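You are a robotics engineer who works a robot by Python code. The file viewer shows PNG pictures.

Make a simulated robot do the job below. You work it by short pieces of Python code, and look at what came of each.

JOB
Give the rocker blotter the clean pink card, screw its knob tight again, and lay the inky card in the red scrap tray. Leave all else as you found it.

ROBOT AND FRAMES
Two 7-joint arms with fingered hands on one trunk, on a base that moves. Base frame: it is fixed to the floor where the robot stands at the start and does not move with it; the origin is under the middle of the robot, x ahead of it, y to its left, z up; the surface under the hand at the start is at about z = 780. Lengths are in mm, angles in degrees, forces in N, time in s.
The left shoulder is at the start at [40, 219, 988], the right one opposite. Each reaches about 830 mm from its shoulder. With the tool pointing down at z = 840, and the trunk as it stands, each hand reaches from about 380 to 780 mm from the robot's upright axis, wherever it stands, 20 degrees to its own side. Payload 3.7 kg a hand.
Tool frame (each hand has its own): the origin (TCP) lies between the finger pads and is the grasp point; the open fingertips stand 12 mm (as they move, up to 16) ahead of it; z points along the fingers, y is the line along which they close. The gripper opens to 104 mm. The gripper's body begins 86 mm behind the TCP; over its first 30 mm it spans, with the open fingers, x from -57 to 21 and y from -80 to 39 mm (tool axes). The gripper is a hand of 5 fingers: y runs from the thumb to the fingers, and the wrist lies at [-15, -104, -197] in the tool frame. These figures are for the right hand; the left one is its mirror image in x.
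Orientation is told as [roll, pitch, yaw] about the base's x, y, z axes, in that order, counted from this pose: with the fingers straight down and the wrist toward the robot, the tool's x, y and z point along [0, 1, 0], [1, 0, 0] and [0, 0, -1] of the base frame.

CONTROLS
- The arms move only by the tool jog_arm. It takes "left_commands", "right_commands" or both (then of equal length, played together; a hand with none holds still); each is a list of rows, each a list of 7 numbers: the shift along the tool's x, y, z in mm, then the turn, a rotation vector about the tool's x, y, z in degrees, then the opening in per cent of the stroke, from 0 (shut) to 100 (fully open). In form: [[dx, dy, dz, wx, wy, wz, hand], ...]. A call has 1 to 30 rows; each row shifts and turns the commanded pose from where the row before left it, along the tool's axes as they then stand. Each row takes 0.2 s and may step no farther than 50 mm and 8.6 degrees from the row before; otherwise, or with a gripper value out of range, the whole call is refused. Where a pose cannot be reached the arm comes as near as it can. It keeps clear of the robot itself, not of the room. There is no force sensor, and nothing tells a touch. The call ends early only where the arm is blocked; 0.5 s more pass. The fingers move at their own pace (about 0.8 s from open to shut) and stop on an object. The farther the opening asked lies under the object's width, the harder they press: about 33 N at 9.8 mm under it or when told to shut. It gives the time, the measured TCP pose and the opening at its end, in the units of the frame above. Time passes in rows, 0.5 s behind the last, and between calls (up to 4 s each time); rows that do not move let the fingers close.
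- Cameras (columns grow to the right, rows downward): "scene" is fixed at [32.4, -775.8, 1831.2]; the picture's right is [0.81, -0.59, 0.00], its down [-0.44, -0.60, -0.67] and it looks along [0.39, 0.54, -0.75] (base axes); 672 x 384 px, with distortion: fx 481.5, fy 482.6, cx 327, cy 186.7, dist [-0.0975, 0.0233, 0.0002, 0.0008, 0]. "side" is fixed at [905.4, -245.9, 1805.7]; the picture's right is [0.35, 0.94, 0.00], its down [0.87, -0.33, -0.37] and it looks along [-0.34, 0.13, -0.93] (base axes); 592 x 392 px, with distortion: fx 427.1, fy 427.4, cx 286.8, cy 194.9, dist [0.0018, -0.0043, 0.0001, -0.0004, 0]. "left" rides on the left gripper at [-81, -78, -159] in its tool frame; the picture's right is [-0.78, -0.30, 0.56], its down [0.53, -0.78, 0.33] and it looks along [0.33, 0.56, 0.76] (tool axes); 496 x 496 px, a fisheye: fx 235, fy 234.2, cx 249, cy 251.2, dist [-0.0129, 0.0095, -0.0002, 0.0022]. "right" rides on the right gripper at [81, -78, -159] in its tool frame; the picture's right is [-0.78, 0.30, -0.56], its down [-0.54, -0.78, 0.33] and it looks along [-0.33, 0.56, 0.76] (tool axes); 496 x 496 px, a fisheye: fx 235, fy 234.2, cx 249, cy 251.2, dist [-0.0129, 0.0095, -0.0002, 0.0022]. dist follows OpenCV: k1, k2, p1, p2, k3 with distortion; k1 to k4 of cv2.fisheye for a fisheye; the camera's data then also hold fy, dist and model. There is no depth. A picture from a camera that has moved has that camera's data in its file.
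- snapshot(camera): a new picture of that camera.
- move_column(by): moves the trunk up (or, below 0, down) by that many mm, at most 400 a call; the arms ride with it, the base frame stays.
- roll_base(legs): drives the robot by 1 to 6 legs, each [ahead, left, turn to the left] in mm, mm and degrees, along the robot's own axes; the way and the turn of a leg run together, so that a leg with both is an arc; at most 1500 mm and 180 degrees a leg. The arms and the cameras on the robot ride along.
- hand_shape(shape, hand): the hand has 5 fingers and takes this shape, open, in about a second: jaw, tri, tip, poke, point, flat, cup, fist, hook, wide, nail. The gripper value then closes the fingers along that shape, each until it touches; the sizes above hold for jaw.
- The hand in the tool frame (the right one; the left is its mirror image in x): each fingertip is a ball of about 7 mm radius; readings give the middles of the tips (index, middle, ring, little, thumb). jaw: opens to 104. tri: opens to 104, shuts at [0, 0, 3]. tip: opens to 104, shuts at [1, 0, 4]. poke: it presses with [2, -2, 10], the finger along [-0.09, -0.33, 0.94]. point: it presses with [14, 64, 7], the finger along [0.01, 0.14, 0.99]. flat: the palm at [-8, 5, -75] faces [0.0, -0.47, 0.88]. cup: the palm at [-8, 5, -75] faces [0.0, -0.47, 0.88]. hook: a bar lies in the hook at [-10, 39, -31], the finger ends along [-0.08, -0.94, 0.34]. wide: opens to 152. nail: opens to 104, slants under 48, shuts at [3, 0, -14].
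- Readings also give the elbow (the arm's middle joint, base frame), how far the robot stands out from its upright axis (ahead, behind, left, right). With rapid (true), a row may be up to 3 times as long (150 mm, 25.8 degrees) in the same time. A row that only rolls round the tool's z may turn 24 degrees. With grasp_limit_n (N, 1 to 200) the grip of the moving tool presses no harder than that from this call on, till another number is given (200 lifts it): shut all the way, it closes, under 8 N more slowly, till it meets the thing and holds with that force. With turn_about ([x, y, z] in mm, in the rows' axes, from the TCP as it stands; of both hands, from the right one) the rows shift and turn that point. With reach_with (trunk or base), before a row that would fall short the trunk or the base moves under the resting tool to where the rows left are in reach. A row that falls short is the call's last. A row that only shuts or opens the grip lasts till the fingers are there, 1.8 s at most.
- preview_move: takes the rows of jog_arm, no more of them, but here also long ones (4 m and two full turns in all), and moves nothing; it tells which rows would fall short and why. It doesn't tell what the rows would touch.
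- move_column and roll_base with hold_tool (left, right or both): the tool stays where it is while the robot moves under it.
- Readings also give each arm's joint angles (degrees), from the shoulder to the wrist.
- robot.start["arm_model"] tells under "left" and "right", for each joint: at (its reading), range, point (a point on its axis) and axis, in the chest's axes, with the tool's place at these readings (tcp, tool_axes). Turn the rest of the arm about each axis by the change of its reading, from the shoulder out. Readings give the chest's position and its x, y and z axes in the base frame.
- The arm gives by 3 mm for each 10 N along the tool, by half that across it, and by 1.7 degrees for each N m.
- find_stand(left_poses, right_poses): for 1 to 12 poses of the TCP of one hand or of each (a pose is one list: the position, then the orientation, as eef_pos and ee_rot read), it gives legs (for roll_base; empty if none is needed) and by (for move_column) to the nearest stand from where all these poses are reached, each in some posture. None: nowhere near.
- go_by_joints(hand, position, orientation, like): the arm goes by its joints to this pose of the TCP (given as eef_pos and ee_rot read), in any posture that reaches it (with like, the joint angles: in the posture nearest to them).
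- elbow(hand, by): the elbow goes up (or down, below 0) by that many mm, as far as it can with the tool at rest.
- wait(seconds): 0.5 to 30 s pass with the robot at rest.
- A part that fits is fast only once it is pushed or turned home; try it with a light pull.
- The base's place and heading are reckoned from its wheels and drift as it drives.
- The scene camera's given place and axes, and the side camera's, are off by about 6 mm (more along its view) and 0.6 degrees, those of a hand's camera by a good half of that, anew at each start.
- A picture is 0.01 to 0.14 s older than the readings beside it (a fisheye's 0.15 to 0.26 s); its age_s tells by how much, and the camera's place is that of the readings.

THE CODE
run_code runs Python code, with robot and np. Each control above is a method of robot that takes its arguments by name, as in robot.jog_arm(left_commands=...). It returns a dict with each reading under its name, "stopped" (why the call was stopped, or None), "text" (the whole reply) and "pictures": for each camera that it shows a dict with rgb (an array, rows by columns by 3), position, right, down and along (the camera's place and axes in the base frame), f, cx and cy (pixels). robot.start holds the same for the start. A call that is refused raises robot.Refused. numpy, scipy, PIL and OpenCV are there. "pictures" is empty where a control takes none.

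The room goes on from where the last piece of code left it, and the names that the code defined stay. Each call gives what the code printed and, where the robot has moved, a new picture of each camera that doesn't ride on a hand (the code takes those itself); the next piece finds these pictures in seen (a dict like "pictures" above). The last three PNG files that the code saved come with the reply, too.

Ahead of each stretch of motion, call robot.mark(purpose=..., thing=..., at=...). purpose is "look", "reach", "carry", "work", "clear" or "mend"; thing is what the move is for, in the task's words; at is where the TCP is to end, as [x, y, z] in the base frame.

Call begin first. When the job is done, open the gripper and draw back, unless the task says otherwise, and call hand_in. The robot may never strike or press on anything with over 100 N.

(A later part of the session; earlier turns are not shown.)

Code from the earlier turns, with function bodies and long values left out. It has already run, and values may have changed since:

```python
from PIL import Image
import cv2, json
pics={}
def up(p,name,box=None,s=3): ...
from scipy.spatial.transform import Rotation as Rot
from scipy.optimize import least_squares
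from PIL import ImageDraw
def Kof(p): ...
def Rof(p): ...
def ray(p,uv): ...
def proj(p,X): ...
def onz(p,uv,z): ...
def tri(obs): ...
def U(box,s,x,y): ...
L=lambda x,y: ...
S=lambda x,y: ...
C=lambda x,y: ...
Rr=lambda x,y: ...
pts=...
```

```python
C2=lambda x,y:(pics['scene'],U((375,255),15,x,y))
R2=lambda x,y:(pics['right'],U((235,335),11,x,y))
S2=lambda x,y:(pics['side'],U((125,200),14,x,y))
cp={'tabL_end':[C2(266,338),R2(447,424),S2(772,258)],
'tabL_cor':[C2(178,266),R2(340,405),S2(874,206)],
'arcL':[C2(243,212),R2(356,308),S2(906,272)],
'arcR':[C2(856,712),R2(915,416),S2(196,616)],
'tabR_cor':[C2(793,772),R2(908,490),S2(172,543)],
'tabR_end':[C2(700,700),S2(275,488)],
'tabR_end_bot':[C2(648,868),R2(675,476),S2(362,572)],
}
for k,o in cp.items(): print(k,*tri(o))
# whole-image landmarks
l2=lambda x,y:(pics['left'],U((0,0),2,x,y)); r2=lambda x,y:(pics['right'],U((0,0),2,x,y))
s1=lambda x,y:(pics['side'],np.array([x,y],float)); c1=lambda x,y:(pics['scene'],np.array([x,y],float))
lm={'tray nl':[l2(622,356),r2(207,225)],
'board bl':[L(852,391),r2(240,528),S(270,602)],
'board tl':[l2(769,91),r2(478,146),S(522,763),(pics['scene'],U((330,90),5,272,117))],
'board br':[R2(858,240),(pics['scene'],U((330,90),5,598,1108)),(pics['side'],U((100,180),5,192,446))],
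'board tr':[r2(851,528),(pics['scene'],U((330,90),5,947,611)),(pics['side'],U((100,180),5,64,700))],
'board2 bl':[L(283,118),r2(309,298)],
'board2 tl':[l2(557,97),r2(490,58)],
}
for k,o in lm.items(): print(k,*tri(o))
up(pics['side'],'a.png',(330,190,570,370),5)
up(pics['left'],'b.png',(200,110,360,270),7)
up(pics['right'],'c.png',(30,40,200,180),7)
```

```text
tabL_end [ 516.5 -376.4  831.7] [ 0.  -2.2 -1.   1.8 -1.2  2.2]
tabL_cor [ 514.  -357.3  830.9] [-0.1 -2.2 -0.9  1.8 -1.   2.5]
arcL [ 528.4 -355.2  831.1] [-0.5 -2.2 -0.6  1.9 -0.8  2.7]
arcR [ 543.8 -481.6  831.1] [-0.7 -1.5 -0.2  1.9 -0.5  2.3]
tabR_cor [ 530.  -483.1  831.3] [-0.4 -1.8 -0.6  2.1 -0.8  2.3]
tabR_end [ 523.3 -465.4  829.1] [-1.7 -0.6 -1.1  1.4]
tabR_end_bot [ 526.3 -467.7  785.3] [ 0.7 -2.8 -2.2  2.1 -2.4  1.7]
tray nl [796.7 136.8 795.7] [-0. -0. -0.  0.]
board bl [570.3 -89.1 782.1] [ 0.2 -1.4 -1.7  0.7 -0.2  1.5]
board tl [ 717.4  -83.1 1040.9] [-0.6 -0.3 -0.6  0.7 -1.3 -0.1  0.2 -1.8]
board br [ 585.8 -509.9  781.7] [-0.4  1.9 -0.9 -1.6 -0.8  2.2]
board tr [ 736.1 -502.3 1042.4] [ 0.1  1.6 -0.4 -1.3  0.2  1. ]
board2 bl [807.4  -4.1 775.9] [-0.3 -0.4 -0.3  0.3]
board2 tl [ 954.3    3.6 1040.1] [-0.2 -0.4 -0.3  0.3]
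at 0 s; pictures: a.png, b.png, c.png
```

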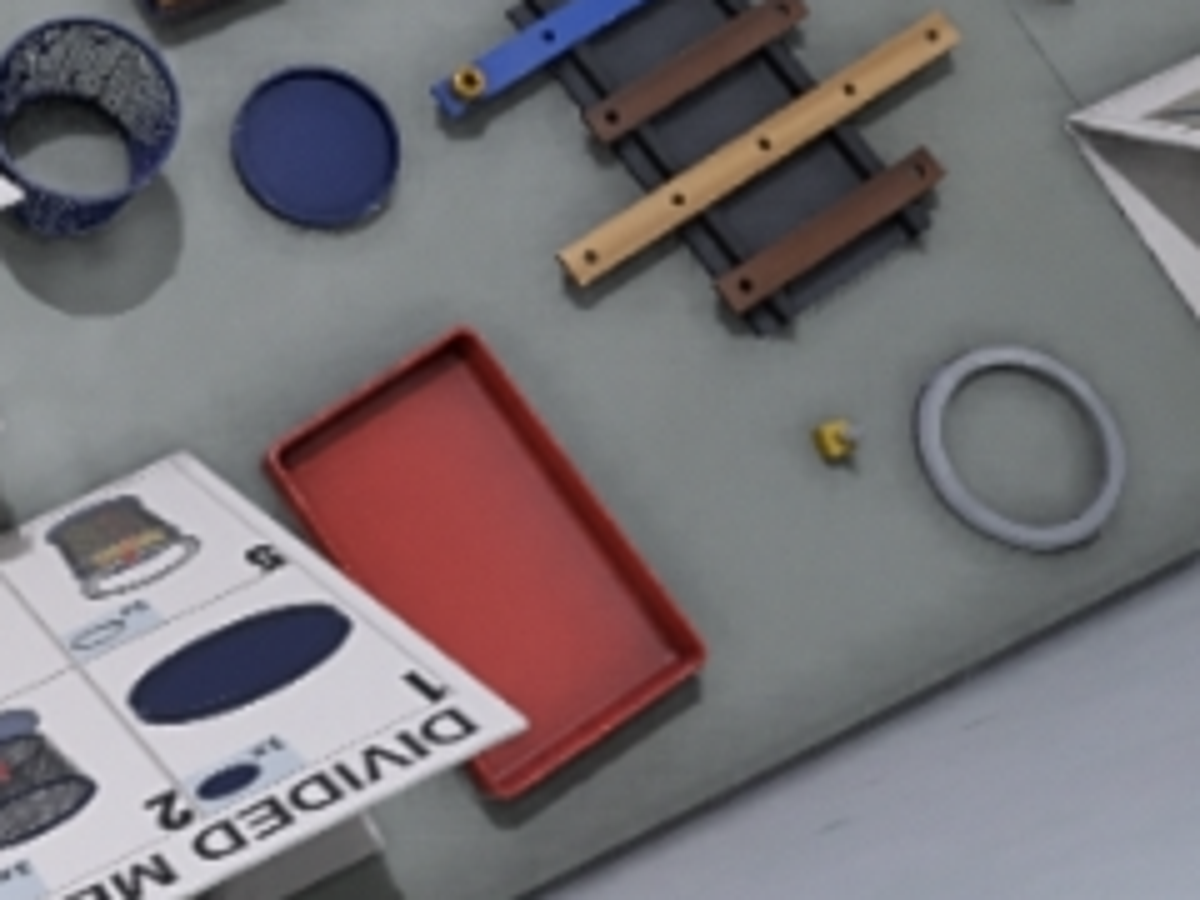

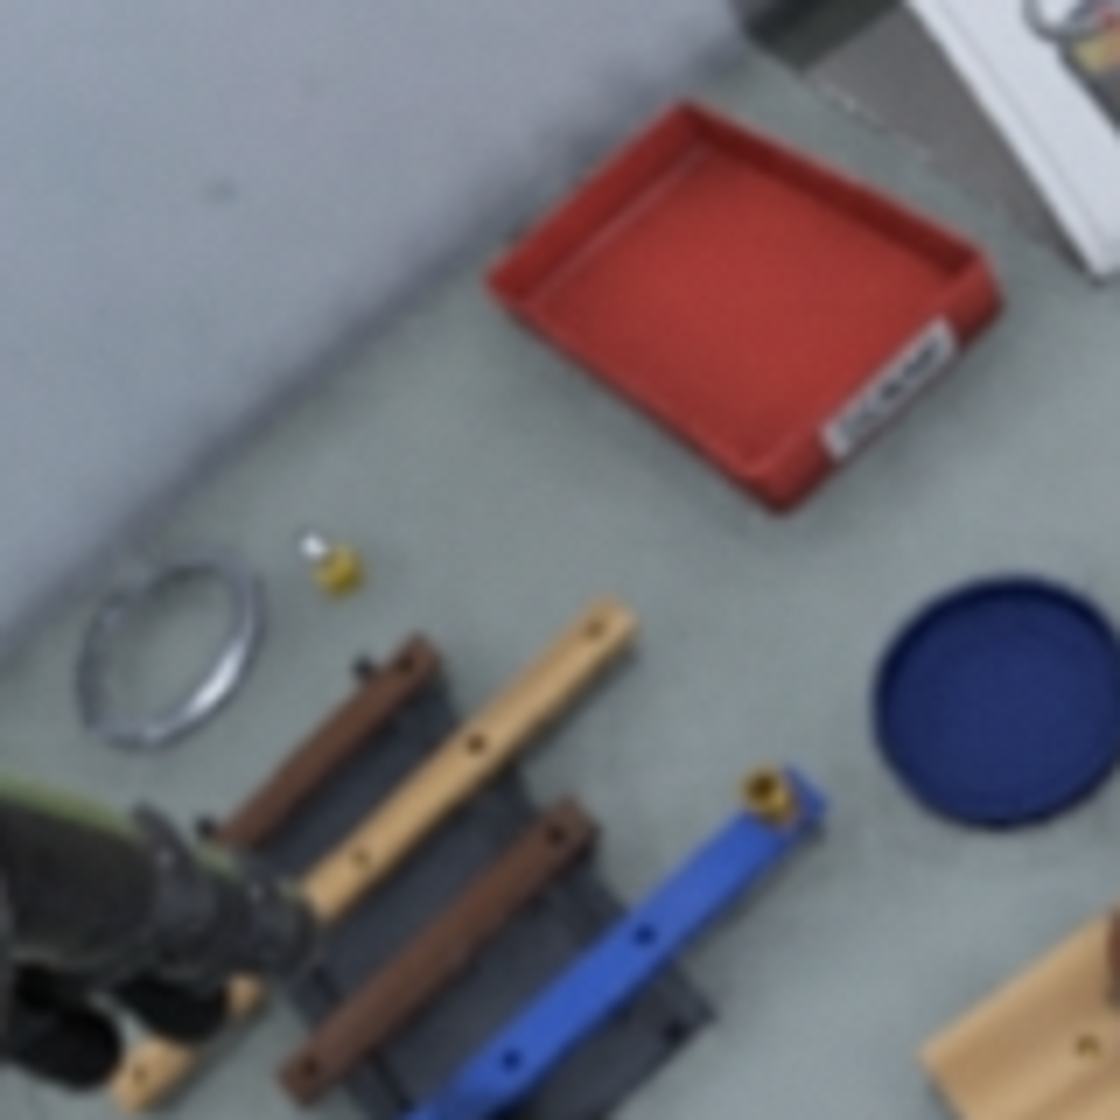

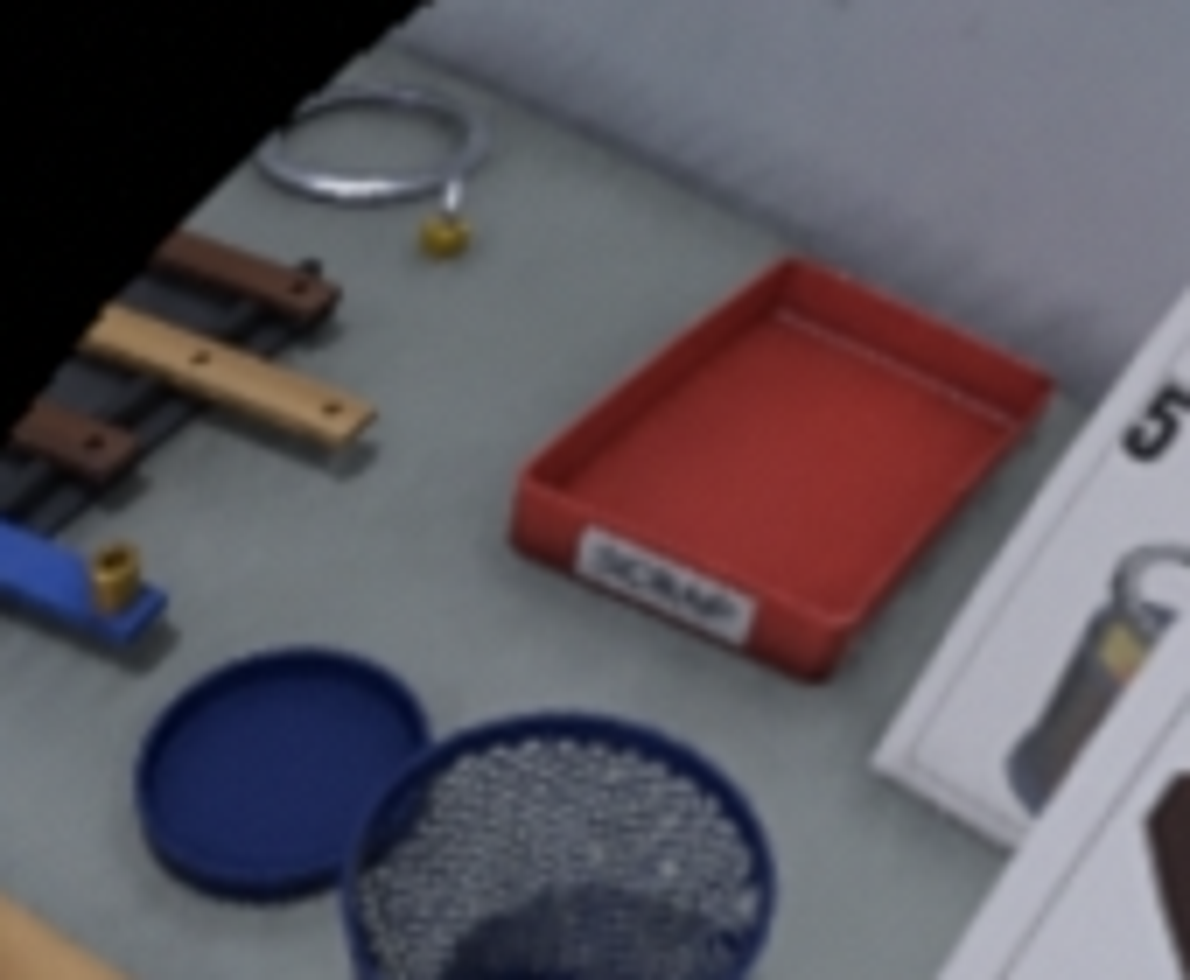

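```python
S3=lambda x,y:(pics['side'],U((330,190),5,x,y))
L3=lambda x,y:(pics['left'],U((200,110),7,x,y))
R3=lambda x,y:(pics['right'],U((30,40),7,x,y))
lm.pop('tray nl')
lm.update({'tray nl':[S3(463,327),L3(770,478),R3(523,474)],
'tray nr':[S3(267,460),L3(985,258),R3(838,622)],
'tray fl':[S3(705,660),L3(487,280),R3(789,256)],
'tray fr':[S3(497,798),L3(685,100),R3(1057,384)],
'h1':[S3(591,258),L3(594,628),R3(333,409)],
'h2':[S3(679,200),L3(476,744),R3(201,357)],
'h3':[S3(765,144),L3(360,857)],
'h4':[S3(745,286),L3(406,663),R3(299,286)],
'h5':[S3(611,117),L3(555,834),R3(95,442)],
'h6':[S3(549,36),L3(644,934)],
'h7':[S3(468,80),L3(764,787),R3(116,559)],
'h8':[S3(931,35),L3(139,1074)],
'nut':[L(1002,514),S(187,441),r2(205.5,608)]})
lm['board2 bl'].append(S3(185,450)); lm['board2 tl'].append(S3(530,724))
ALL={**pts,**cp,**lm}
for c in pics: pics[c]['cam']=c
CAL={c:np.zeros(6) for c in pics}
def corr(p,cal=None):
    d=(cal or CAL)[p['cam']]; R=Rof(p); u,s,vt=np.linalg.svd(R); R=u@vt
    R2_=Rot.from_rotvec(np.radians(d[3:])).as_matrix()@R
    q=dict(p); q['position']=np.array(p['position'])+d[:3]@R; q['right'],q['down'],q['along']=R2_
    return q
def bundle(ALL,extra=None,sig=0.35):
    names=list(ALL); cams=list(CAL)
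    X0=np.concatenate([np.concatenate([CAL[c] for c in cams])]+[tri([(corr(p),uv) for p,uv in ALL[n]])[0] for n in names])
    def f(x):
        cal={c:x[6*i:6*i+6] for i,c in enumerate(cams)}; P={n:x[24+3*i:27+3*i] for i,n in enumerate(names)}
        r=[];cache={}
        for c in cams:
            k=1 if c in('scene','side') else .55
            r+=list(cal[c]/(k*np.array([3.5,3.5,6,.35,.35,.35])))
        for n in names:
            for p,uv in ALL[n]:
                if id(p) not in cache: cache[id(p)]=corr(p,cal)
                r+=list((proj(cache[id(p)],P[n])[0]-uv)/sig)
        if extra: r+=list(extra(P))
        return np.array(r)
    r=least_squares(f,X0,loss='soft_l1')
    x=r.x
    return {c:x[6*i:6*i+6] for i,c in enumerate(cams)},{n:x[24+3*i:27+3*i] for i,n in enumerate(names)},r
def ex(P): return [(P['board bl'][2]-P['board br'][2])/1,(P['board bl'][2]-P['board2 bl'][2])/1,(P['board tl'][2]-P['board tr'][2])/1,(P['tray nl'][2]-P['tray fr'][2])/1,(P['tray nr'][2]-P['tray fl'][2])/1]
cal,P,r=bundle(ALL,ex)
np.set_printoptions(precision=2)
print(cal, np.sqrt(np.mean(r.fun**2)))
np.set_printoptions(precision=1)
for n in P: print(n,P[n])
CAL=cal
```

```text
{'scene': array([ 0.76,  0.46,  0.2 , -0.3 , -0.06, -0.3 ]), 'side': array([-1.95, -1.67,  0.45,  0.37,  0.01,  0.52]), 'left': array([-1.89, -1.91,  2.58,  0.04, -0.43,  0.14]), 'right': array([-0.85,  1.77, -0.69, -0.02,  0.1 , -0.  ])} 1.0790207828549674
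near-right [544.5  64.1 816.4]
far-right [598.2  68.7 817.9]
far-left [588.2 196.8 818.2]
near-left [535.7 191.7 817.4]
pinR [569.2 102.5 818.5]
pinL [565.3 158.2 819.6]
knobtop [567.3 130.1 846. ]
tabL_end [ 517.9 -376.6  830.7]
tabL_cor [ 515.2 -357.4  829.9]
arcL [ 529.7 -355.4  829.8]
arcR [ 546.2 -482.   829.5]
tabR_cor [ 532.3 -483.4  829.9]
tabR_end [ 528.9 -465.3  829.6]
tabR_end_bot [ 528.5 -467.   778.9]
board bl [570.8 -90.2 780.1]
board tl [ 720.   -83.  1040.3]
board br [ 588.8 -510.2  779.9]
board tr [ 739.5 -504.2 1040.8]
board2 bl [802.7  -3.8 780.1]
board2 tl [ 953.3    5.4 1039.7]
tray nl [797.  139.9 802.4]
tray nr [821.7  28.4 801.3]
tray fl [972.2 174.9 801.5]
tray fr [992.5  59.9 802. ]
h1 [787.3 215.8 797.6]
h2 [776.  270.3 798. ]
h3 [765.1 324.4 798.1]
h4 [825.2 279.5 798.2]
h5 [726.4 260.  798. ]
h6 [677.1 250.2 798.6]
h7 [687.6 195.2 812.5]
h8 [743.1 432.7 798.2]
nut [504.4 -98.7 788. ]
at 0 s; pictures: none, as the robot has not moved
```

```python
def ortho(p,z,xr,yr,s,name=None,grid=50,ret=False):
    p=corr(p)
    xs=np.arange(xr[1],xr[0],-1/s); ys=np.arange(yr[1],yr[0],-1/s)
    Y,X=np.meshgrid(ys,xs); uv=proj(p,np.c_[X.ravel(),Y.ravel(),np.full(X.size,z)]).astype(np.float32)
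    im=cv2.remap(np.asarray(p['rgb']).astype(np.uint8),uv[:,0].reshape(X.shape),uv[:,1].reshape(X.shape),cv2.INTER_CUBIC)
    im=Image.fromarray(im); d=ImageDraw.Draw(im,'RGBA')
    if grid:
        for x in range(int(np.ceil(xr[0]/grid))*grid,int(xr[1]),grid):
            d.line([(0,(xr[1]-x)*s),(im.width,(xr[1]-x)*s)],fill=(255,255,0,70)); d.text((2,(xr[1]-x)*s),str(x),fill=(255,255,0))
        for y in range(int(np.ceil(yr[0]/grid))*grid,int(yr[1]),grid):
            d.line([((yr[1]-y)*s,0),((yr[1]-y)*s,im.height)],fill=(255,255,0,70)); d.text(((yr[1]-y)*s,2),str(y),fill=(255,255,0))
    if name: im.save(name)
    if ret: return im
ortho(pics['side'],780,(350,1080),(-650,600),1.1,'a.png')
ortho(pics['left'],780,(400,1050),(-250,600),1.5,'b.png')
up(pics['scene'],'c.png',None,2)
```

```text
at 0 s; pictures: a.png, b.png, c.png
```

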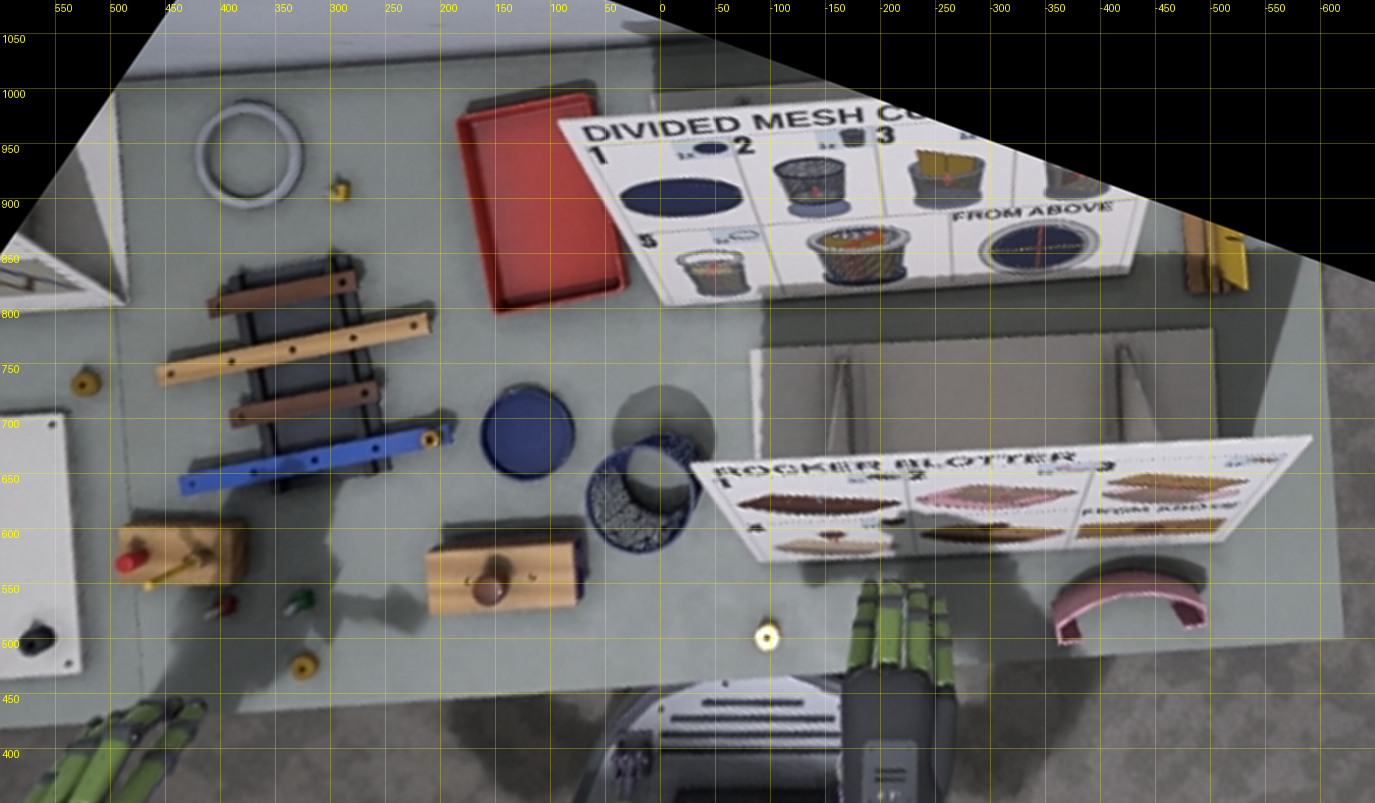

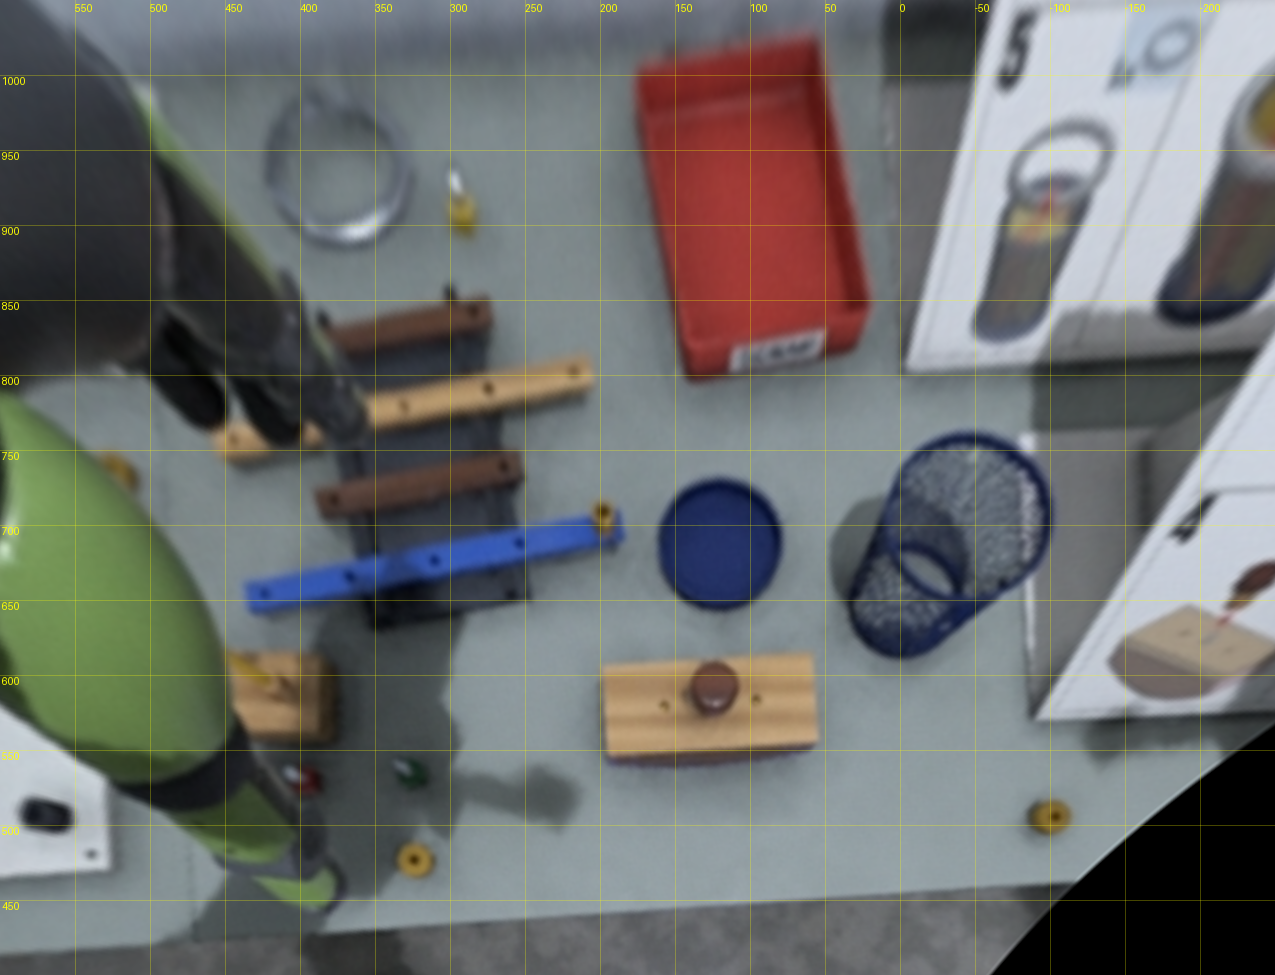

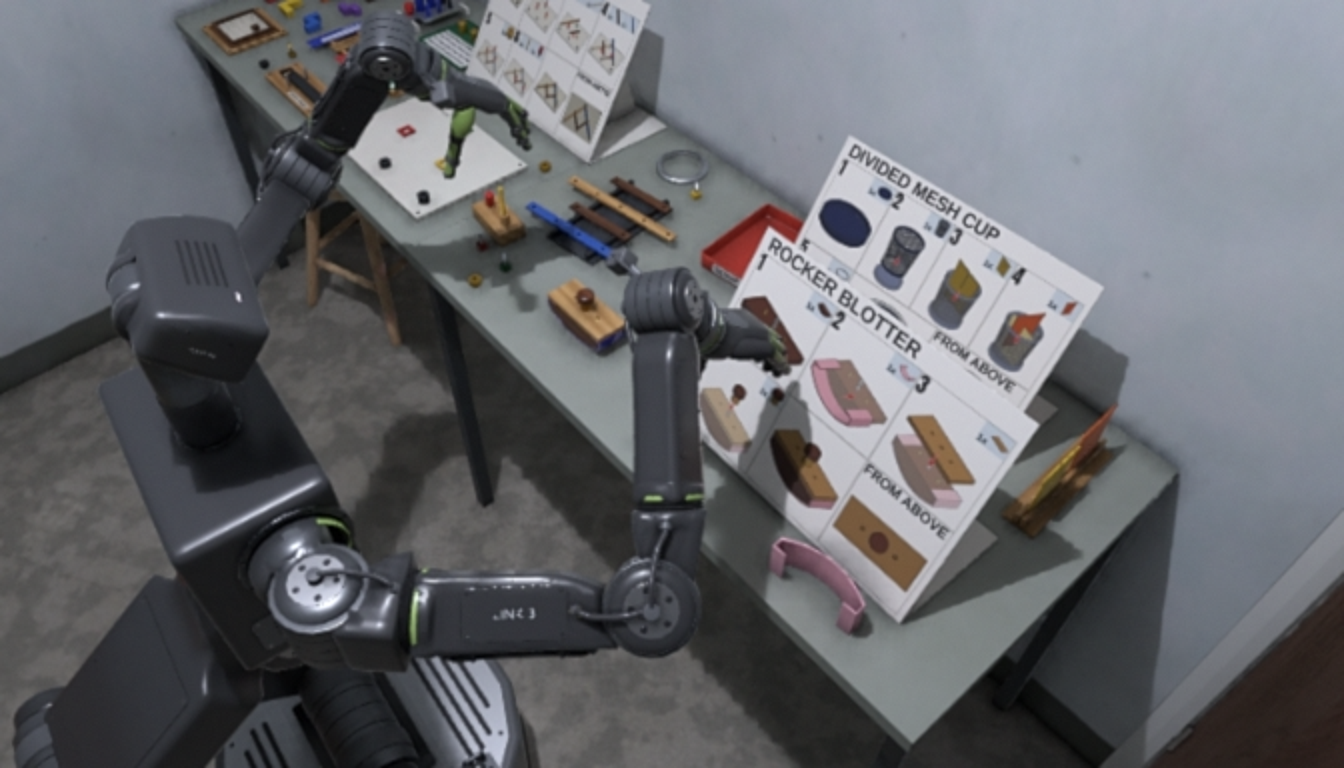

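```python
import time
AM=robot.start['arm_model']
R0=np.array([[0,1,0],[1,0,0],[0,0,-1.]]).T
def rpy2R(a): return Rot.from_euler('xyz',a,degrees=True).as_matrix()@R0
def R2rpy(R): return Rot.from_matrix(R@R0.T).as_euler('xyz',degrees=True)
def rv(v): return Rot.from_rotvec(np.radians(np.array(v,float))).as_matrix()
def rod(a,t):
    K=np.array([[0,-a[2],a[1]],[a[2],0,-a[0]],[-a[1],a[0],0]]); return np.eye(3)+np.sin(t)*K+(1-np.cos(t))*K@K
def fk(h,q):
    m=AM[h]; R=np.eye(3); t=np.zeros(3); Ps=[];As=[]
    for i in range(7):
        a=np.array(m['axis'][i]);a=a/np.linalg.norm(a); p=np.array(m['point'][i])
        Ps.append(R@p+t);As.append(R@a)
        Ri=rod(a,np.radians(q[i]-m['at'][i])); t=t+R@(p-Ri@p); R=R@Ri
    return R@np.array(m['tcp'])+t, R@np.array(m['tool_axes']).T, np.array(Ps), np.array(As)
def ik(h,p,R,q0,chest,it=60,mid=0.02):
    rg=np.array(AM[h]['range']); q=np.array(q0,float); pc=np.array(p)-chest
    for k in range(it):
        x,Rx,Ps,As=fk(h,q)
        e=np.r_[(pc-x)/200,Rot.from_matrix(R@Rx.T).as_rotvec()]
        J=np.vstack([np.cross(As,x-Ps).T/200,As.T])
        Jp=J.T@np.linalg.inv(J@J.T+1e-3*np.eye(6))
        z=(q-rg.mean(1))/((rg[:,1]-rg[:,0])/2)
        dq=Jp@e-(np.eye(7)-np.linalg.pinv(J)@J)@(z**7)*0.1
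        n=np.abs(dq).max()
        if n>.3: dq*=.3/n
        q=np.clip(q+np.degrees(dq),rg[:,0],rg[:,1])
        if np.abs(e).max()<1e-3 and k>3: break
    x,Rx,Ps,As=fk(h,q)
    return q,np.linalg.norm(pc-x),np.degrees(np.linalg.norm(Rot.from_matrix(R@Rx.T).as_rotvec())),Ps+chest
st=robot.start
for chest in [(100,150,988),(130,180,988),(130,180,1100),(150,250,1050)]:
    chest=np.array(chest,float); print('chest',chest)
    q=np.array(st['right_joint angles'])
    for psi in [0,-40,0,30,60,90,120,150,180,210]:
        q,e,ea,Ps=ik('right',[567,130,840],rpy2R([0,0,psi]),q,chest)
        print(psi,q,round(e,1),round(ea,1),'elbow',Ps[3])
```

```text
chest [100. 150. 988.]
0 [  81.6   20.9  -71.5  111.7 -129.9  103.3 -101.1] 0.1 0.0 elbow [ 439.  -164.6  951. ]
-40 [  97.7   10.4  -89.6   99.  -112.7  112.6  -57.7] 0.1 0.0 elbow [ 450.8 -106.6 1031.5]
0 [ 100.1   23.4  -91.8  111.7 -117.5   87.7  -90.8] 0.0 0.0 elbow [ 432.5 -176.9 1040.9]
30 [  98.7   32.   -90.9  112.2 -111.6   67.9 -124. ] 0.0 0.0 elbow [ 414.5 -220.3 1031. ]
60 [  96.    35.1  -88.7  104.5  -90.9   57.  -168.4] 0.0 0.0 elbow [ 407.7 -235.1 1017.8]
90 [  72.8   23.2  -54.5   89.   -88.7   85.3 -172. ] 25.2 37.6 elbow [ 426.5 -179.   912.3]
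120 [  74.     8.1  -46.4   65.9  -87.6  105.  -172. ] 47.7 71.1 elbow [445.9 -99.6 915.4]
150 [  90.5  -15.9  -56.2    9.9  -88.7  115.  -172. ] 80.2 123.8 elbow [ 438.5   33.5 1003. ]
180 [  90.8  -20.7  -52.9    6.5  -82.6  115.  -172. ] 133.6 142.7 elbow [ 429.    57.6 1005.5]
210 [  70.7  -12.9  -38.4   20.3  -66.8  113.  -165.1] 137.4 158.4 elbow [432.6  13.7 902.5]
chest [130. 180. 988.]
0 [  80.3   26.6  -69.9  121.  -128.   106.   -98.6] 0.1 0.0 elbow [ 457.4 -164.2  946.9]
-40 [ 100.5   16.1  -91.7  109.5 -108.3  112.3  -52.1] 0.1 0.0 elbow [ 473.3 -107.8 1045.2]
0 [ 102.8   29.4  -93.7  121.  -116.    87.7  -87.2] 0.0 0.0 elbow [ 447.2 -177.8 1051.2]
30 [ 101.3   38.8  -93.   121.  -111.1   67.4 -121.6] 0.0 0.0 elbow [ 423.  -222.3 1038.7]
60 [  98.7   42.3  -91.3  113.2  -90.2   55.4 -166.7] 0.0 0.0 elbow [ 413.3 -238.  1026.1]
90 [  68.5   28.9  -50.    98.9  -88.3   87.8 -172. ] 23.1 34.5 elbow [ 438.3 -179.1  896.6]
120 [  68.    13.7  -41.3   80.1  -86.9  108.5 -172. ] 43.4 64.7 elbow [ 462.5 -101.7  886.4]
150 [  79.4   -1.9  -49.4   44.5  -83.   115.  -172. ] 88.6 102.9 elbow [481.7 -13.5 943.9]
180 [  83.6  -14.5  -50.6   19.2  -79.3  115.  -170.7] 143.5 137.2 elbow [470.9  55.  968.2]
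210 [  63.7  -13.6  -30.1   24.2  -55.8  113.9 -169.2] 160.7 145.8 elbow [450.3  45.1 869.2]
chest [ 130.  180. 1100.]
0 [  66.6   28.5  -78.1  120.5 -144.9   97.2  -97.7] 0.0 0.0 elbow [ 434.4 -173.4  990.4]
-40 [  80.    16.1  -91.7  109.  -129.   113.3  -52.6] 0.1 0.0 elbow [ 473.7 -107.7 1046.5]
0 [  86.5   28.9  -99.4  120.5 -135.3   85.1  -83.3] 0.0 0.0 elbow [ 454.7 -175.2 1080.5]
30 [  89.3   37.8 -102.3  120.4 -130.8   59.9 -114.4] 0.0 0.0 elbow [ 430.7 -218.3 1093.8]
60 [  95.3   40.2 -109.1  112.7 -103.9   38.3 -161.1] 0.0 0.0 elbow [ 422.1 -229.5 1118.3]
90 [  65.    34.3  -66.7   97.8  -89.2   69.6 -172. ] 28.4 42.3 elbow [ 418.5 -202.7  992.9]
120 [  61.2   17.5  -52.7   77.3  -88.7   95.5 -172. ] 50.6 75.5 elbow [ 443.6 -119.7  963.9]
150 [  69.3    2.8  -58.7   52.6  -88.   108.7 -172. ] 72.1 107.7 elbow [469.  -37.5 998.4]
180 [  78.3  -20.9  -73.1    9.2  -91.5  114.2 -172. ] 96.6 154.4 elbow [ 452.8   91.8 1048.3]
210 [  70.   -23.   -97.9    2.  -115.8  101.8  -78.3] 146.9 71.9 elbow [ 434.5  102.9 1001.5]
chest [ 150.  250. 1050.]
0 [  67.7   41.6  -68.7  131.6 -136.1   99.7 -102.6] 0.0 0.0 elbow [ 421.8 -166.   962.9]
-40 [  88.3   29.5  -91.1  122.7 -120.7  113.6  -52.6] 0.1 0.0 elbow [ 474.  -107.8 1042.2]
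0 [  92.6   44.1  -96.   131.6 -128.4   85.   -89.4] 0.0 0.0 elbow [ 429.6 -175.8 1059.9]
30 [  93.8   53.6  -97.5  129.3 -120.4   60.9 -125.4] 0.0 0.0 elbow [ 392.  -212.8 1062. ]
60 [  94.9   56.   -98.7  120.1  -93.1   47.8 -172. ] 1.8 2.7 elbow [ 381.6 -221.  1064.4]
90 [  56.7   40.6  -46.3  105.3  -87.9   85.  -172. ] 29.1 43.4 elbow [ 405.1 -164.7  925.1]
120 [  57.2   24.3  -38.7   88.6  -87.3  108.  -172. ] 47.7 71.1 elbow [444.2 -88.6 905. ]
150 [  67.2   11.2  -48.    63.3  -83.2  115.  -172. ] 88.0 101.8 elbow [483.1 -16.4 942. ]
180 [  79.1  -11.1  -60.6   11.6  -84.8  115.  -172. ] 145.4 153.0 elbow [ 492.4  109.  1002.8]
210 [  79.4  -18.   -60.     9.8  -78.   115.  -172. ] 206.3 168.3 elbow [ 481.2  145.5 1006.6]
at 0 s; pictures: none, as the robot has not moved
```

```python
def path_ik(h,q,poses,chest,p0,Rs,show=True):
    out=[]
    for name,p,R in poses:
        p=np.array(p,float); w=Rot.from_matrix(Rs.T@R).as_rotvec(); n=int(max(np.linalg.norm(p-p0)/60,np.degrees(np.linalg.norm(w))/15,1))+1
        worst=0
        for i in range(1,n+1):
            q,e,ea,Ps=ik(h,p0+(p-p0)*i/n,Rs@Rot.from_rotvec(w*i/n).as_matrix(),q,chest,it=40); worst=max(worst,e+ea)
        if show: print(f'{name:10s}',q.round(0),'err',round(e,1),round(ea,1),'worst',round(worst,1),'elb',Ps[3].round(0),'wr',Ps[5].round(0))
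        p0,Rs=p,R; out.append(q)
    return out
for chest in [(100,100,988),(150,100,1050),(150,130,1100)]:
    chest=np.array(chest,float); print('== chest',chest); sh=chest-np.array([2,0,988])
    path_ik('left',st['left_joint angles'],[(str(a),[530,170,840],rpy2R([0,0,a])) for a in [-30,-90,-130,-170,-200]],chest,np.array(st['left_eef_pos'])+sh,R0)
    path_ik('right',st['right_joint angles'],[('steady',[534,122,802],rpy2R([40,0,5])),('up',[530,100,950],rpy2R([0,0,0])),('tray',[890,100,810],rpy2R([0,-20,11])),('back',[520,-100,950],R0),('pick-90',[530,-420,820],rpy2R([0,0,-83])),('pick0',[550,-420,820],rpy2R([0,0,7])),('pick+90',[530,-420,820],rpy2R([0,0,97]))],chest,np.array(st['right_eef_pos'])+sh,R0)
print(robot.find_stand(left_poses=[[530,170,840,0,0,-30],[530,170,840,0,0,-170]],right_poses=[[534,122,802,40,0,5],[890,100,810,0,-20,11],[530,-420,820,0,0,-83]])['text'])
```

```text
== chest [100. 100. 988.]
-30        [ 78.  40. -66. 124.  63. -85.  49.] err 0.0 0.0 worst 0.1 elb [390. 507. 944.] wr [ 447.  235. 1037.]
-90        [ 77.  39. -64. 103. 102. -77. -28.] err 0.0 0.0 worst 0.0 elb [391. 505. 940.] wr [ 545.  274. 1037.]
-130       [ 81.  28. -67.  84. 116. -97. -69.] err 0.0 0.0 worst 0.0 elb [424. 452. 951.] wr [ 609.  240. 1037.]
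-170       [  90.   17.  -81.   71.  123. -113. -106.] err 0.0 0.0 worst 0.0 elb [447. 394. 993.] wr [ 635.  173. 1037.]
-200       [ 103.   10. -102.   69.  129. -115. -139.] err 0.0 0.0 worst 0.0 elb [ 447.  354. 1055.] wr [ 623.  120. 1037.]
steady     [  59.   37.  -64.  124. -137.   64.  -90.] err 0.0 0.0 worst 0.0 elb [ 368. -296.  859.] wr [442. -25. 943.]
up         [ 104.   18.  -74.  109. -108.  104.  -94.] err 0.0 0.0 worst 0.1 elb [ 435. -198. 1071.] wr [ 425.   85. 1147.]
tray       [  89.   -8. -105.   18. -100.   30. -151.] err 14.1 0.3 worst 14.5 elb [450. -58. 976.] wr [722.  49. 951.]
back       [ 129.   57. -102.  125.  -94.   82. -112.] err 0.0 0.0 worst 0.0 elb [ 286. -375. 1106.] wr [ 415. -115. 1147.]
pick-90    [ 114.   76. -113.  102. -120.  100.  -75.] err 0.0 0.0 worst 0.0 elb [ 228. -423. 1020.] wr [ 502. -318. 1017.]
pick0      [ 101.   90.  -96.   92.  -86.   59. -172.] err 9.5 14.2 worst 23.7 elb [ 157. -437.  990.] wr [ 449. -448. 1018.]
pick+90    [  94.   43.  -49.    2.  -99.  115. -172.] err 100.6 134.4 worst 235.0 elb [ 380. -323. 1020.] wr [ 590. -527. 1029.]
== chest [ 150.  100. 1050.]
-30        [ 70.  43. -72. 135.  51. -83.  57.] err 0.0 0.0 worst 0.1 elb [422. 521. 975.] wr [ 447.  235. 1037.]
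-90        [ 73.  46. -72. 116.  97. -66. -25.] err 0.0 0.0 worst 0.0 elb [415. 533. 990.] wr [ 545.  274. 1037.]
-130       [ 75.  35. -73.  99. 114. -86. -67.] err 0.0 0.0 worst 0.0 elb [453. 484. 988.] wr [ 609.  240. 1037.]
-170       [  82.   23.  -81.   87.  119. -104. -100.] err 0.0 0.0 worst 0.0 elb [ 486.  424. 1013.] wr [ 635.  173. 1037.]
-200       [  90.   16.  -92.   85.  119. -111. -126.] err 0.0 0.0 worst 0.0 elb [ 499.  386. 1049.] wr [ 623.  120. 1037.]
steady     [  48.   39.  -69.  131. -152.   62.  -85.] err 0.0 0.0 worst 0.0 elb [ 384. -306.  884.] wr [442. -25. 943.]
up         [  97.   17.  -76.  123. -113.  108.  -82.] err 0.1 0.0 worst 0.1 elb [ 494. -195. 1093.] wr [ 426.   85. 1147.]
tray       [  85.    4. -102.   47. -134.   35. -119.] err 0.0 0.0 worst 0.0 elb [ 504. -124. 1020.] wr [730.  54. 960.]
back       [ 117.   64.  -95.  140. -103.   85. -103.] err 0.0 0.0 worst 0.0 elb [ 330. -395. 1122.] wr [ 415. -115. 1147.]
pick-90    [  99.   85. -106.  112. -127.   96.  -70.] err 0.0 0.0 worst 0.0 elb [ 235. -434. 1053.] wr [ 502. -318. 1017.]
pick0      [  92.   99.  -98.  101.  -87.   48. -172.] err 10.4 15.4 worst 25.8 elb [ 157. -436. 1047.] wr [ 449. -448. 1018.]
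pick+90    [  78.   48.  -48.   11.  -94.  112. -172.] err 87.2 137.6 worst 224.7 elb [ 410. -345. 1016.] wr [ 627. -541.  996.]
== chest [ 150.  130. 1100.]
-30        [ 66.  37. -80. 131.  41. -80.  61.] err 0.0 0.0 worst 0.1 elb [432. 526. 998.] wr [ 447.  235. 1037.]
-90        [ 74.  41. -83. 113.  91. -57. -23.] err 0.0 0.0 worst 0.0 elb [ 430.  544. 1033.] wr [ 545.  274. 1037.]
-130       [ 74.  31. -81.  96. 111. -78. -69.] err 0.0 0.0 worst 0.0 elb [ 462.  494. 1029.] wr [ 609.  240. 1037.]
-170       [  79.   18.  -86.   83.  115.  -99. -103.] err 0.0 0.0 worst 0.0 elb [ 490.  428. 1044.] wr [ 635.  173. 1037.]
-200       [  85.   10.  -95.   79.  115. -107. -128.] err 0.0 0.0 worst 0.0 elb [ 502.  386. 1071.] wr [ 623.  120. 1037.]
steady     [  38.   45.  -67.  128. -155.   52.  -90.] err 0.0 0.0 worst 0.0 elb [ 340. -299.  917.] wr [442. -25. 943.]
up         [  84.   23.  -75.  129. -123.  111.  -85.] err 0.1 0.0 worst 0.1 elb [ 488. -193. 1077.] wr [ 426.   85. 1147.]
tray       [  79.    7. -101.   45. -140.   31. -117.] err 0.0 0.0 worst 0.0 elb [ 499. -109. 1039.] wr [730.  54. 960.]
back       [ 107.   72.  -96.  143. -114.   80. -107.] err 0.0 0.0 worst 0.0 elb [ 301. -385. 1133.] wr [ 415. -115. 1147.]
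pick-90    [  88.   85. -103.  107. -130.   87.  -69.] err 0.0 0.0 worst 0.0 elb [ 232. -404. 1094.] wr [ 502. -318. 1017.]
pick0      [  92.   97. -107.   92.  -80.   39. -172.] err 17.4 25.9 worst 43.3 elb [ 170. -407. 1094.] wr [ 451. -449. 1019.]
pick+90    [  72.   51.  -43.   14.  -97.  110. -172.] err 85.9 140.4 worst 226.3 elb [ 394. -326. 1048.] wr [ 605. -528. 1017.]
legs: [[225.0, 225.0, 0.0]]
by: 100.0
at 0 s; pictures: scene, side
```

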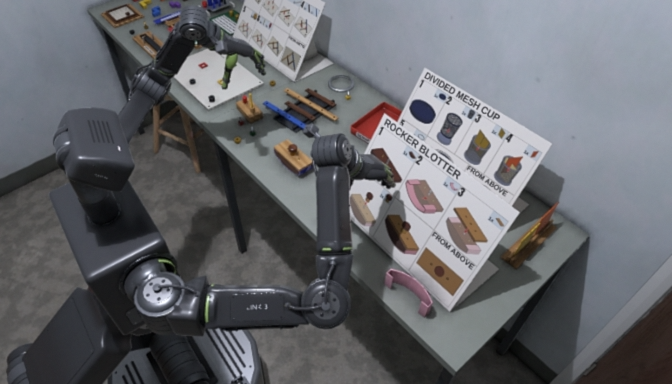

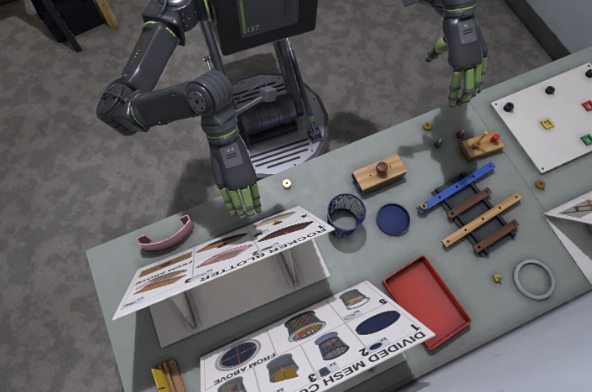

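```python
for chest in [(2,0,988),(2,0,1060)]:
    chest=np.array(chest,float); print('== chest',chest); sh=chest-np.array([2,0,988])
    path_ik('left',st['left_joint angles'],[('knob0',[567,130,840],rpy2R([0,0,-60]))]+[(str(a),[525,170,840],rpy2R([0,0,a])) for a in [-30,-90,-130,-150,-170,-190]],chest,np.array(st['left_eef_pos'])+sh,R0)
    path_ik('right',st['right_joint angles'],[('steady',[530,122,802],rpy2R([40,0,5]))],chest,np.array(st['right_eef_pos'])+sh,R0)
# cup geometry
print('cup rim',tri([(corr(p),uv) for p,uv in [S(607,640),L(520,212),r2(221,331)]]))
for z in (870,880): print([onz(corr(pics['side']),S(*a)[1],z) for a in [(472,640),(743,640),(607,512),(607,768)]])
print('pencil',tri([(corr(p),uv) for p,uv in [s1(486,132.5),(pics['scene'],U((0,0),2,501,189))]]))
up(pics['side'],'a.png',(410,100,520,180),10)
up(pics['scene'],'b.png',(215,80,295,160),12)
```

```text
== chest [  2.   0. 988.]
knob0      [ 74.  34. -55.  81.  85. -78. -20.] err 0.0 0.0 worst 0.0 elb [305. 384. 927.] wr [ 528.  228. 1037.]
-30        [ 72.  47. -57. 105.  69. -78.  21.] err 0.0 0.0 worst 0.0 elb [261. 440. 930.] wr [ 442.  235. 1037.]
-90        [ 76.  38. -57.  76. 104. -89. -53.] err 0.0 0.0 worst 0.0 elb [295. 402. 939.] wr [ 540.  274. 1037.]
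-130       [  86.   25.  -68.   52.  112. -110.  -95.] err 0.0 0.0 worst 0.0 elb [334. 339. 975.] wr [ 604.  240. 1037.]
-150       [  95.   19.  -91.   41.  125. -115. -119.] err 0.0 0.0 worst 0.0 elb [ 346.  303. 1016.] wr [ 623.  209. 1037.]
-170       [ 100.   11. -111.   35.  132. -115. -144.] err 16.7 4.3 worst 21.0 elb [ 351.  262. 1040.] wr [ 631.  173. 1038.]
-190       [ 103.    7. -118.   35.  129. -115. -163.] err 25.9 6.7 worst 32.6 elb [ 351.  240. 1050.] wr [ 626.  137. 1039.]
steady     [  68.   16.  -70.   94. -135.   57.  -95.] err 0.0 0.0 worst 0.0 elb [ 330. -291.  881.] wr [438. -25. 943.]
== chest [   2.    0. 1060.]
knob0      [ 67.  35. -57.  82.  82. -71. -22.] err 0.0 0.0 worst 0.0 elb [292. 388. 967.] wr [ 528.  228. 1037.]
-30        [ 63.  48. -59. 105.  62. -70.  21.] err 0.0 0.0 worst 0.0 elb [246. 443. 968.] wr [ 442.  235. 1037.]
-90        [ 69.  39. -59.  77. 101. -83. -57.] err 0.0 0.0 worst 0.0 elb [284. 406. 980.] wr [ 540.  274. 1037.]
-130       [  78.   26.  -68.   53.  108. -105.  -99.] err 0.0 0.0 worst 0.0 elb [ 329.  340. 1009.] wr [ 604.  240. 1037.]
-150       [  84.   19.  -78.   42.  110. -113. -120.] err 0.0 0.0 worst 0.0 elb [ 345.  303. 1031.] wr [ 623.  209. 1037.]
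-170       [  91.   13. -102.   36.  121. -115. -143.] err 0.1 0.0 worst 0.1 elb [ 354.  269. 1063.] wr [ 630.  173. 1037.]
-190       [  94.    9. -111.   37.  120. -115. -162.] err 6.1 1.6 worst 7.7 elb [ 356.  248. 1076.] wr [ 625.  137. 1037.]
steady     [  61.   16.  -73.   91. -142.   50.  -96.] err 0.0 0.0 worst 0.0 elb [ 313. -289.  914.] wr [438. -25. 943.]
cup rim (array([650.1,  -3.7, 863.8]), array([-0.2,  0.7, -0.1, -0.9, -1. ,  0.3]))
[array([634.9, -46.2, 870. ]), array([665.8,  38.1, 870. ]), array([608.4,  13.6, 870. ]), array([690.8, -21.5, 870. ])]
[array([637.8, -48.3, 880. ]), array([668.3,  35. , 880. ]), array([611.6,  10.8, 880. ]), array([693.1, -23.9, 880. ])]
pencil (array([580.9, 402.6, 870.3]), array([-0.3,  0.5, -0.6, -0.5]))
at 0 s; pictures: a.png, b.png
```

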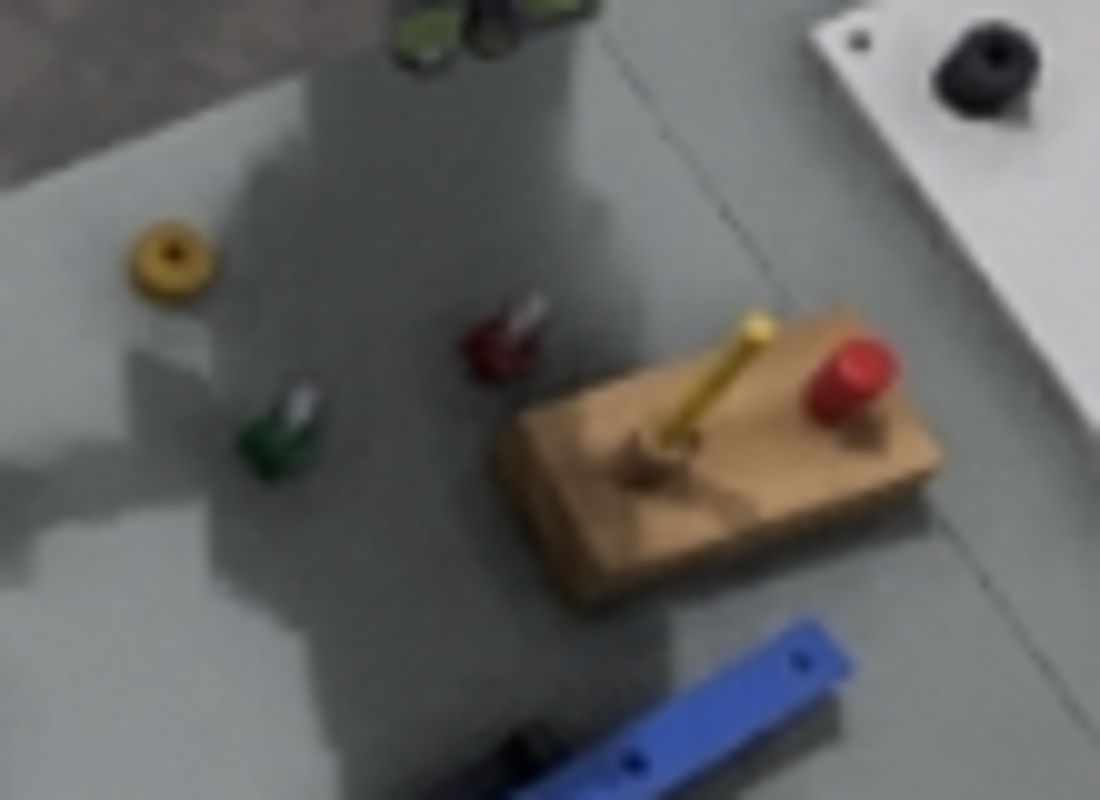

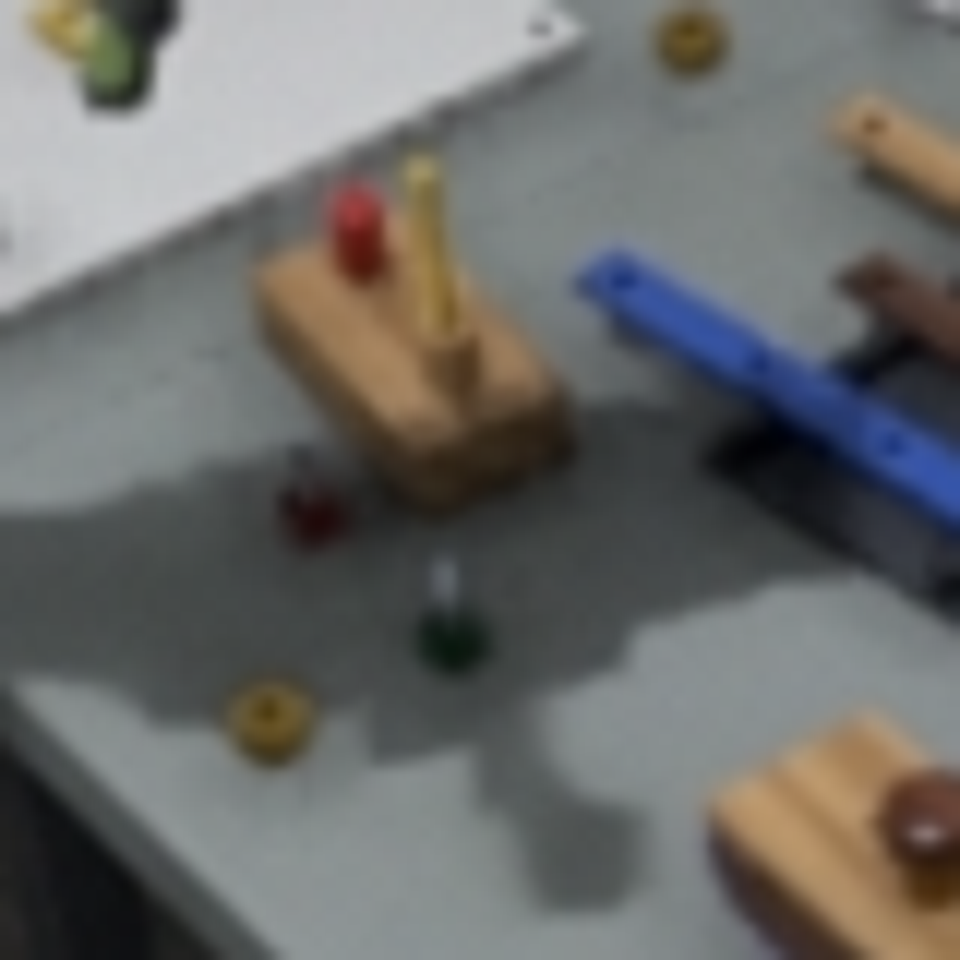

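```python
cur=dict(robot.start); LOG=[]
def note(r,show=True):
    global cur
    cur={**cur,**{k:v for k,v in r.items() if k not in('pictures','text')}}; LOG.append(cur)
    if show:
        print('t',cur['time_s'],'stopped:',r.get('stopped'))
        for h in('left','right'): print(' ',h,cur[h+'_eef_pos'],cur[h+'_ee_rot'],'open',cur[h+'_opening'],'q',np.round(cur[h+'_joint angles']))
    return r
def pose(h): return np.array(cur[h+'_eef_pos'],float),rpy2R(cur[h+'_ee_rot'])
def snap(c):
    r=robot.snapshot(camera=c); p=r['pictures'][c]; p['cam']=c
    note(r,False); p['L']=pose('left'); p['R']=pose('right'); return p
robot.mark(purpose='reach',thing='blotter knob',at=[567,130,840])
r=note(robot.move_column(by=55,hold_tool='both')); 
r=note(robot.roll_base(legs=[[135,110,0]],hold_tool='right')); print(r['text'])
```

```text
t 1.5 stopped: None
  left [499.8, 251.8, 1053.9] [0.0, 0.1, -0.1] open 103.5 q [  87.   45.  -42.  102.   66. -111.   41.]
  right [551.4, -207.2, 973.5] [0.1, 0.1, 0.0] open 103.5 q [  83.   42.  -55.   99. -120.   97. -134.]
t 5.5 stopped: None
  left [636.0, 358.4, 1054.6] [0.0, 0.2, -0.2] open 103.5 q [  87.   45.  -42.  102.   66. -111.   41.]
  right [551.8, -210.2, 973.0] [0.1, 0.1, -0.1] open 103.5 q [  75.   75.  -44.  124. -103.   93. -136.]
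time_s: 5.5
left_eef_pos: [636.0, 358.4, 1054.6]
left_ee_rot: [0.0, 0.2, -0.2]
left_opening: 103.5
left_shape: jaw
left_fingertips: [[-6.0, 58.0, 2.2], [10.7, 59.4, 4.5], [28.4, 60.6, -0.2], [43.2, 57.3, -19.1], [0.1, -59.2, 2.0]]
left_joint angles: [87.1, 45.0, -42.1, 102.0, 65.6, -110.7, 40.8]
left_elbow: [409.9, 541.0, 1043.8]
right_eef_pos: [551.8, -210.2, 973.0]
right_ee_rot: [0.1, 0.1, -0.1]
right_opening: 103.5
right_shape: jaw
right_fingertips: [[5.5, 58.3, 2.7], [-11.2, 58.4, 4.2], [-28.0, 59.9, 0.2], [-43.6, 57.1, -18.4], [0.0, -59.3, 2.8]]
right_joint angles: [74.6, 74.6, -43.5, 124.2, -102.8, 92.8, -136.1]
right_elbow: [273.1, -414.4, 1029.0]
trunk travel left (down, up): [-278.0, 194.0]
robot x, y, heading: [136.0, 108.9, -0.1]
stands out: [576.0, 408.0, 513.0, 595.0]
chest position: [135.5, 109.1, 1040.8]
chest axes: [[1.0, -0.0017, -0.0019], [0.0017, 1.0, 0.0001], [0.0019, -0.0001, 1.0]]
at 5 s; pictures: scene, side
```

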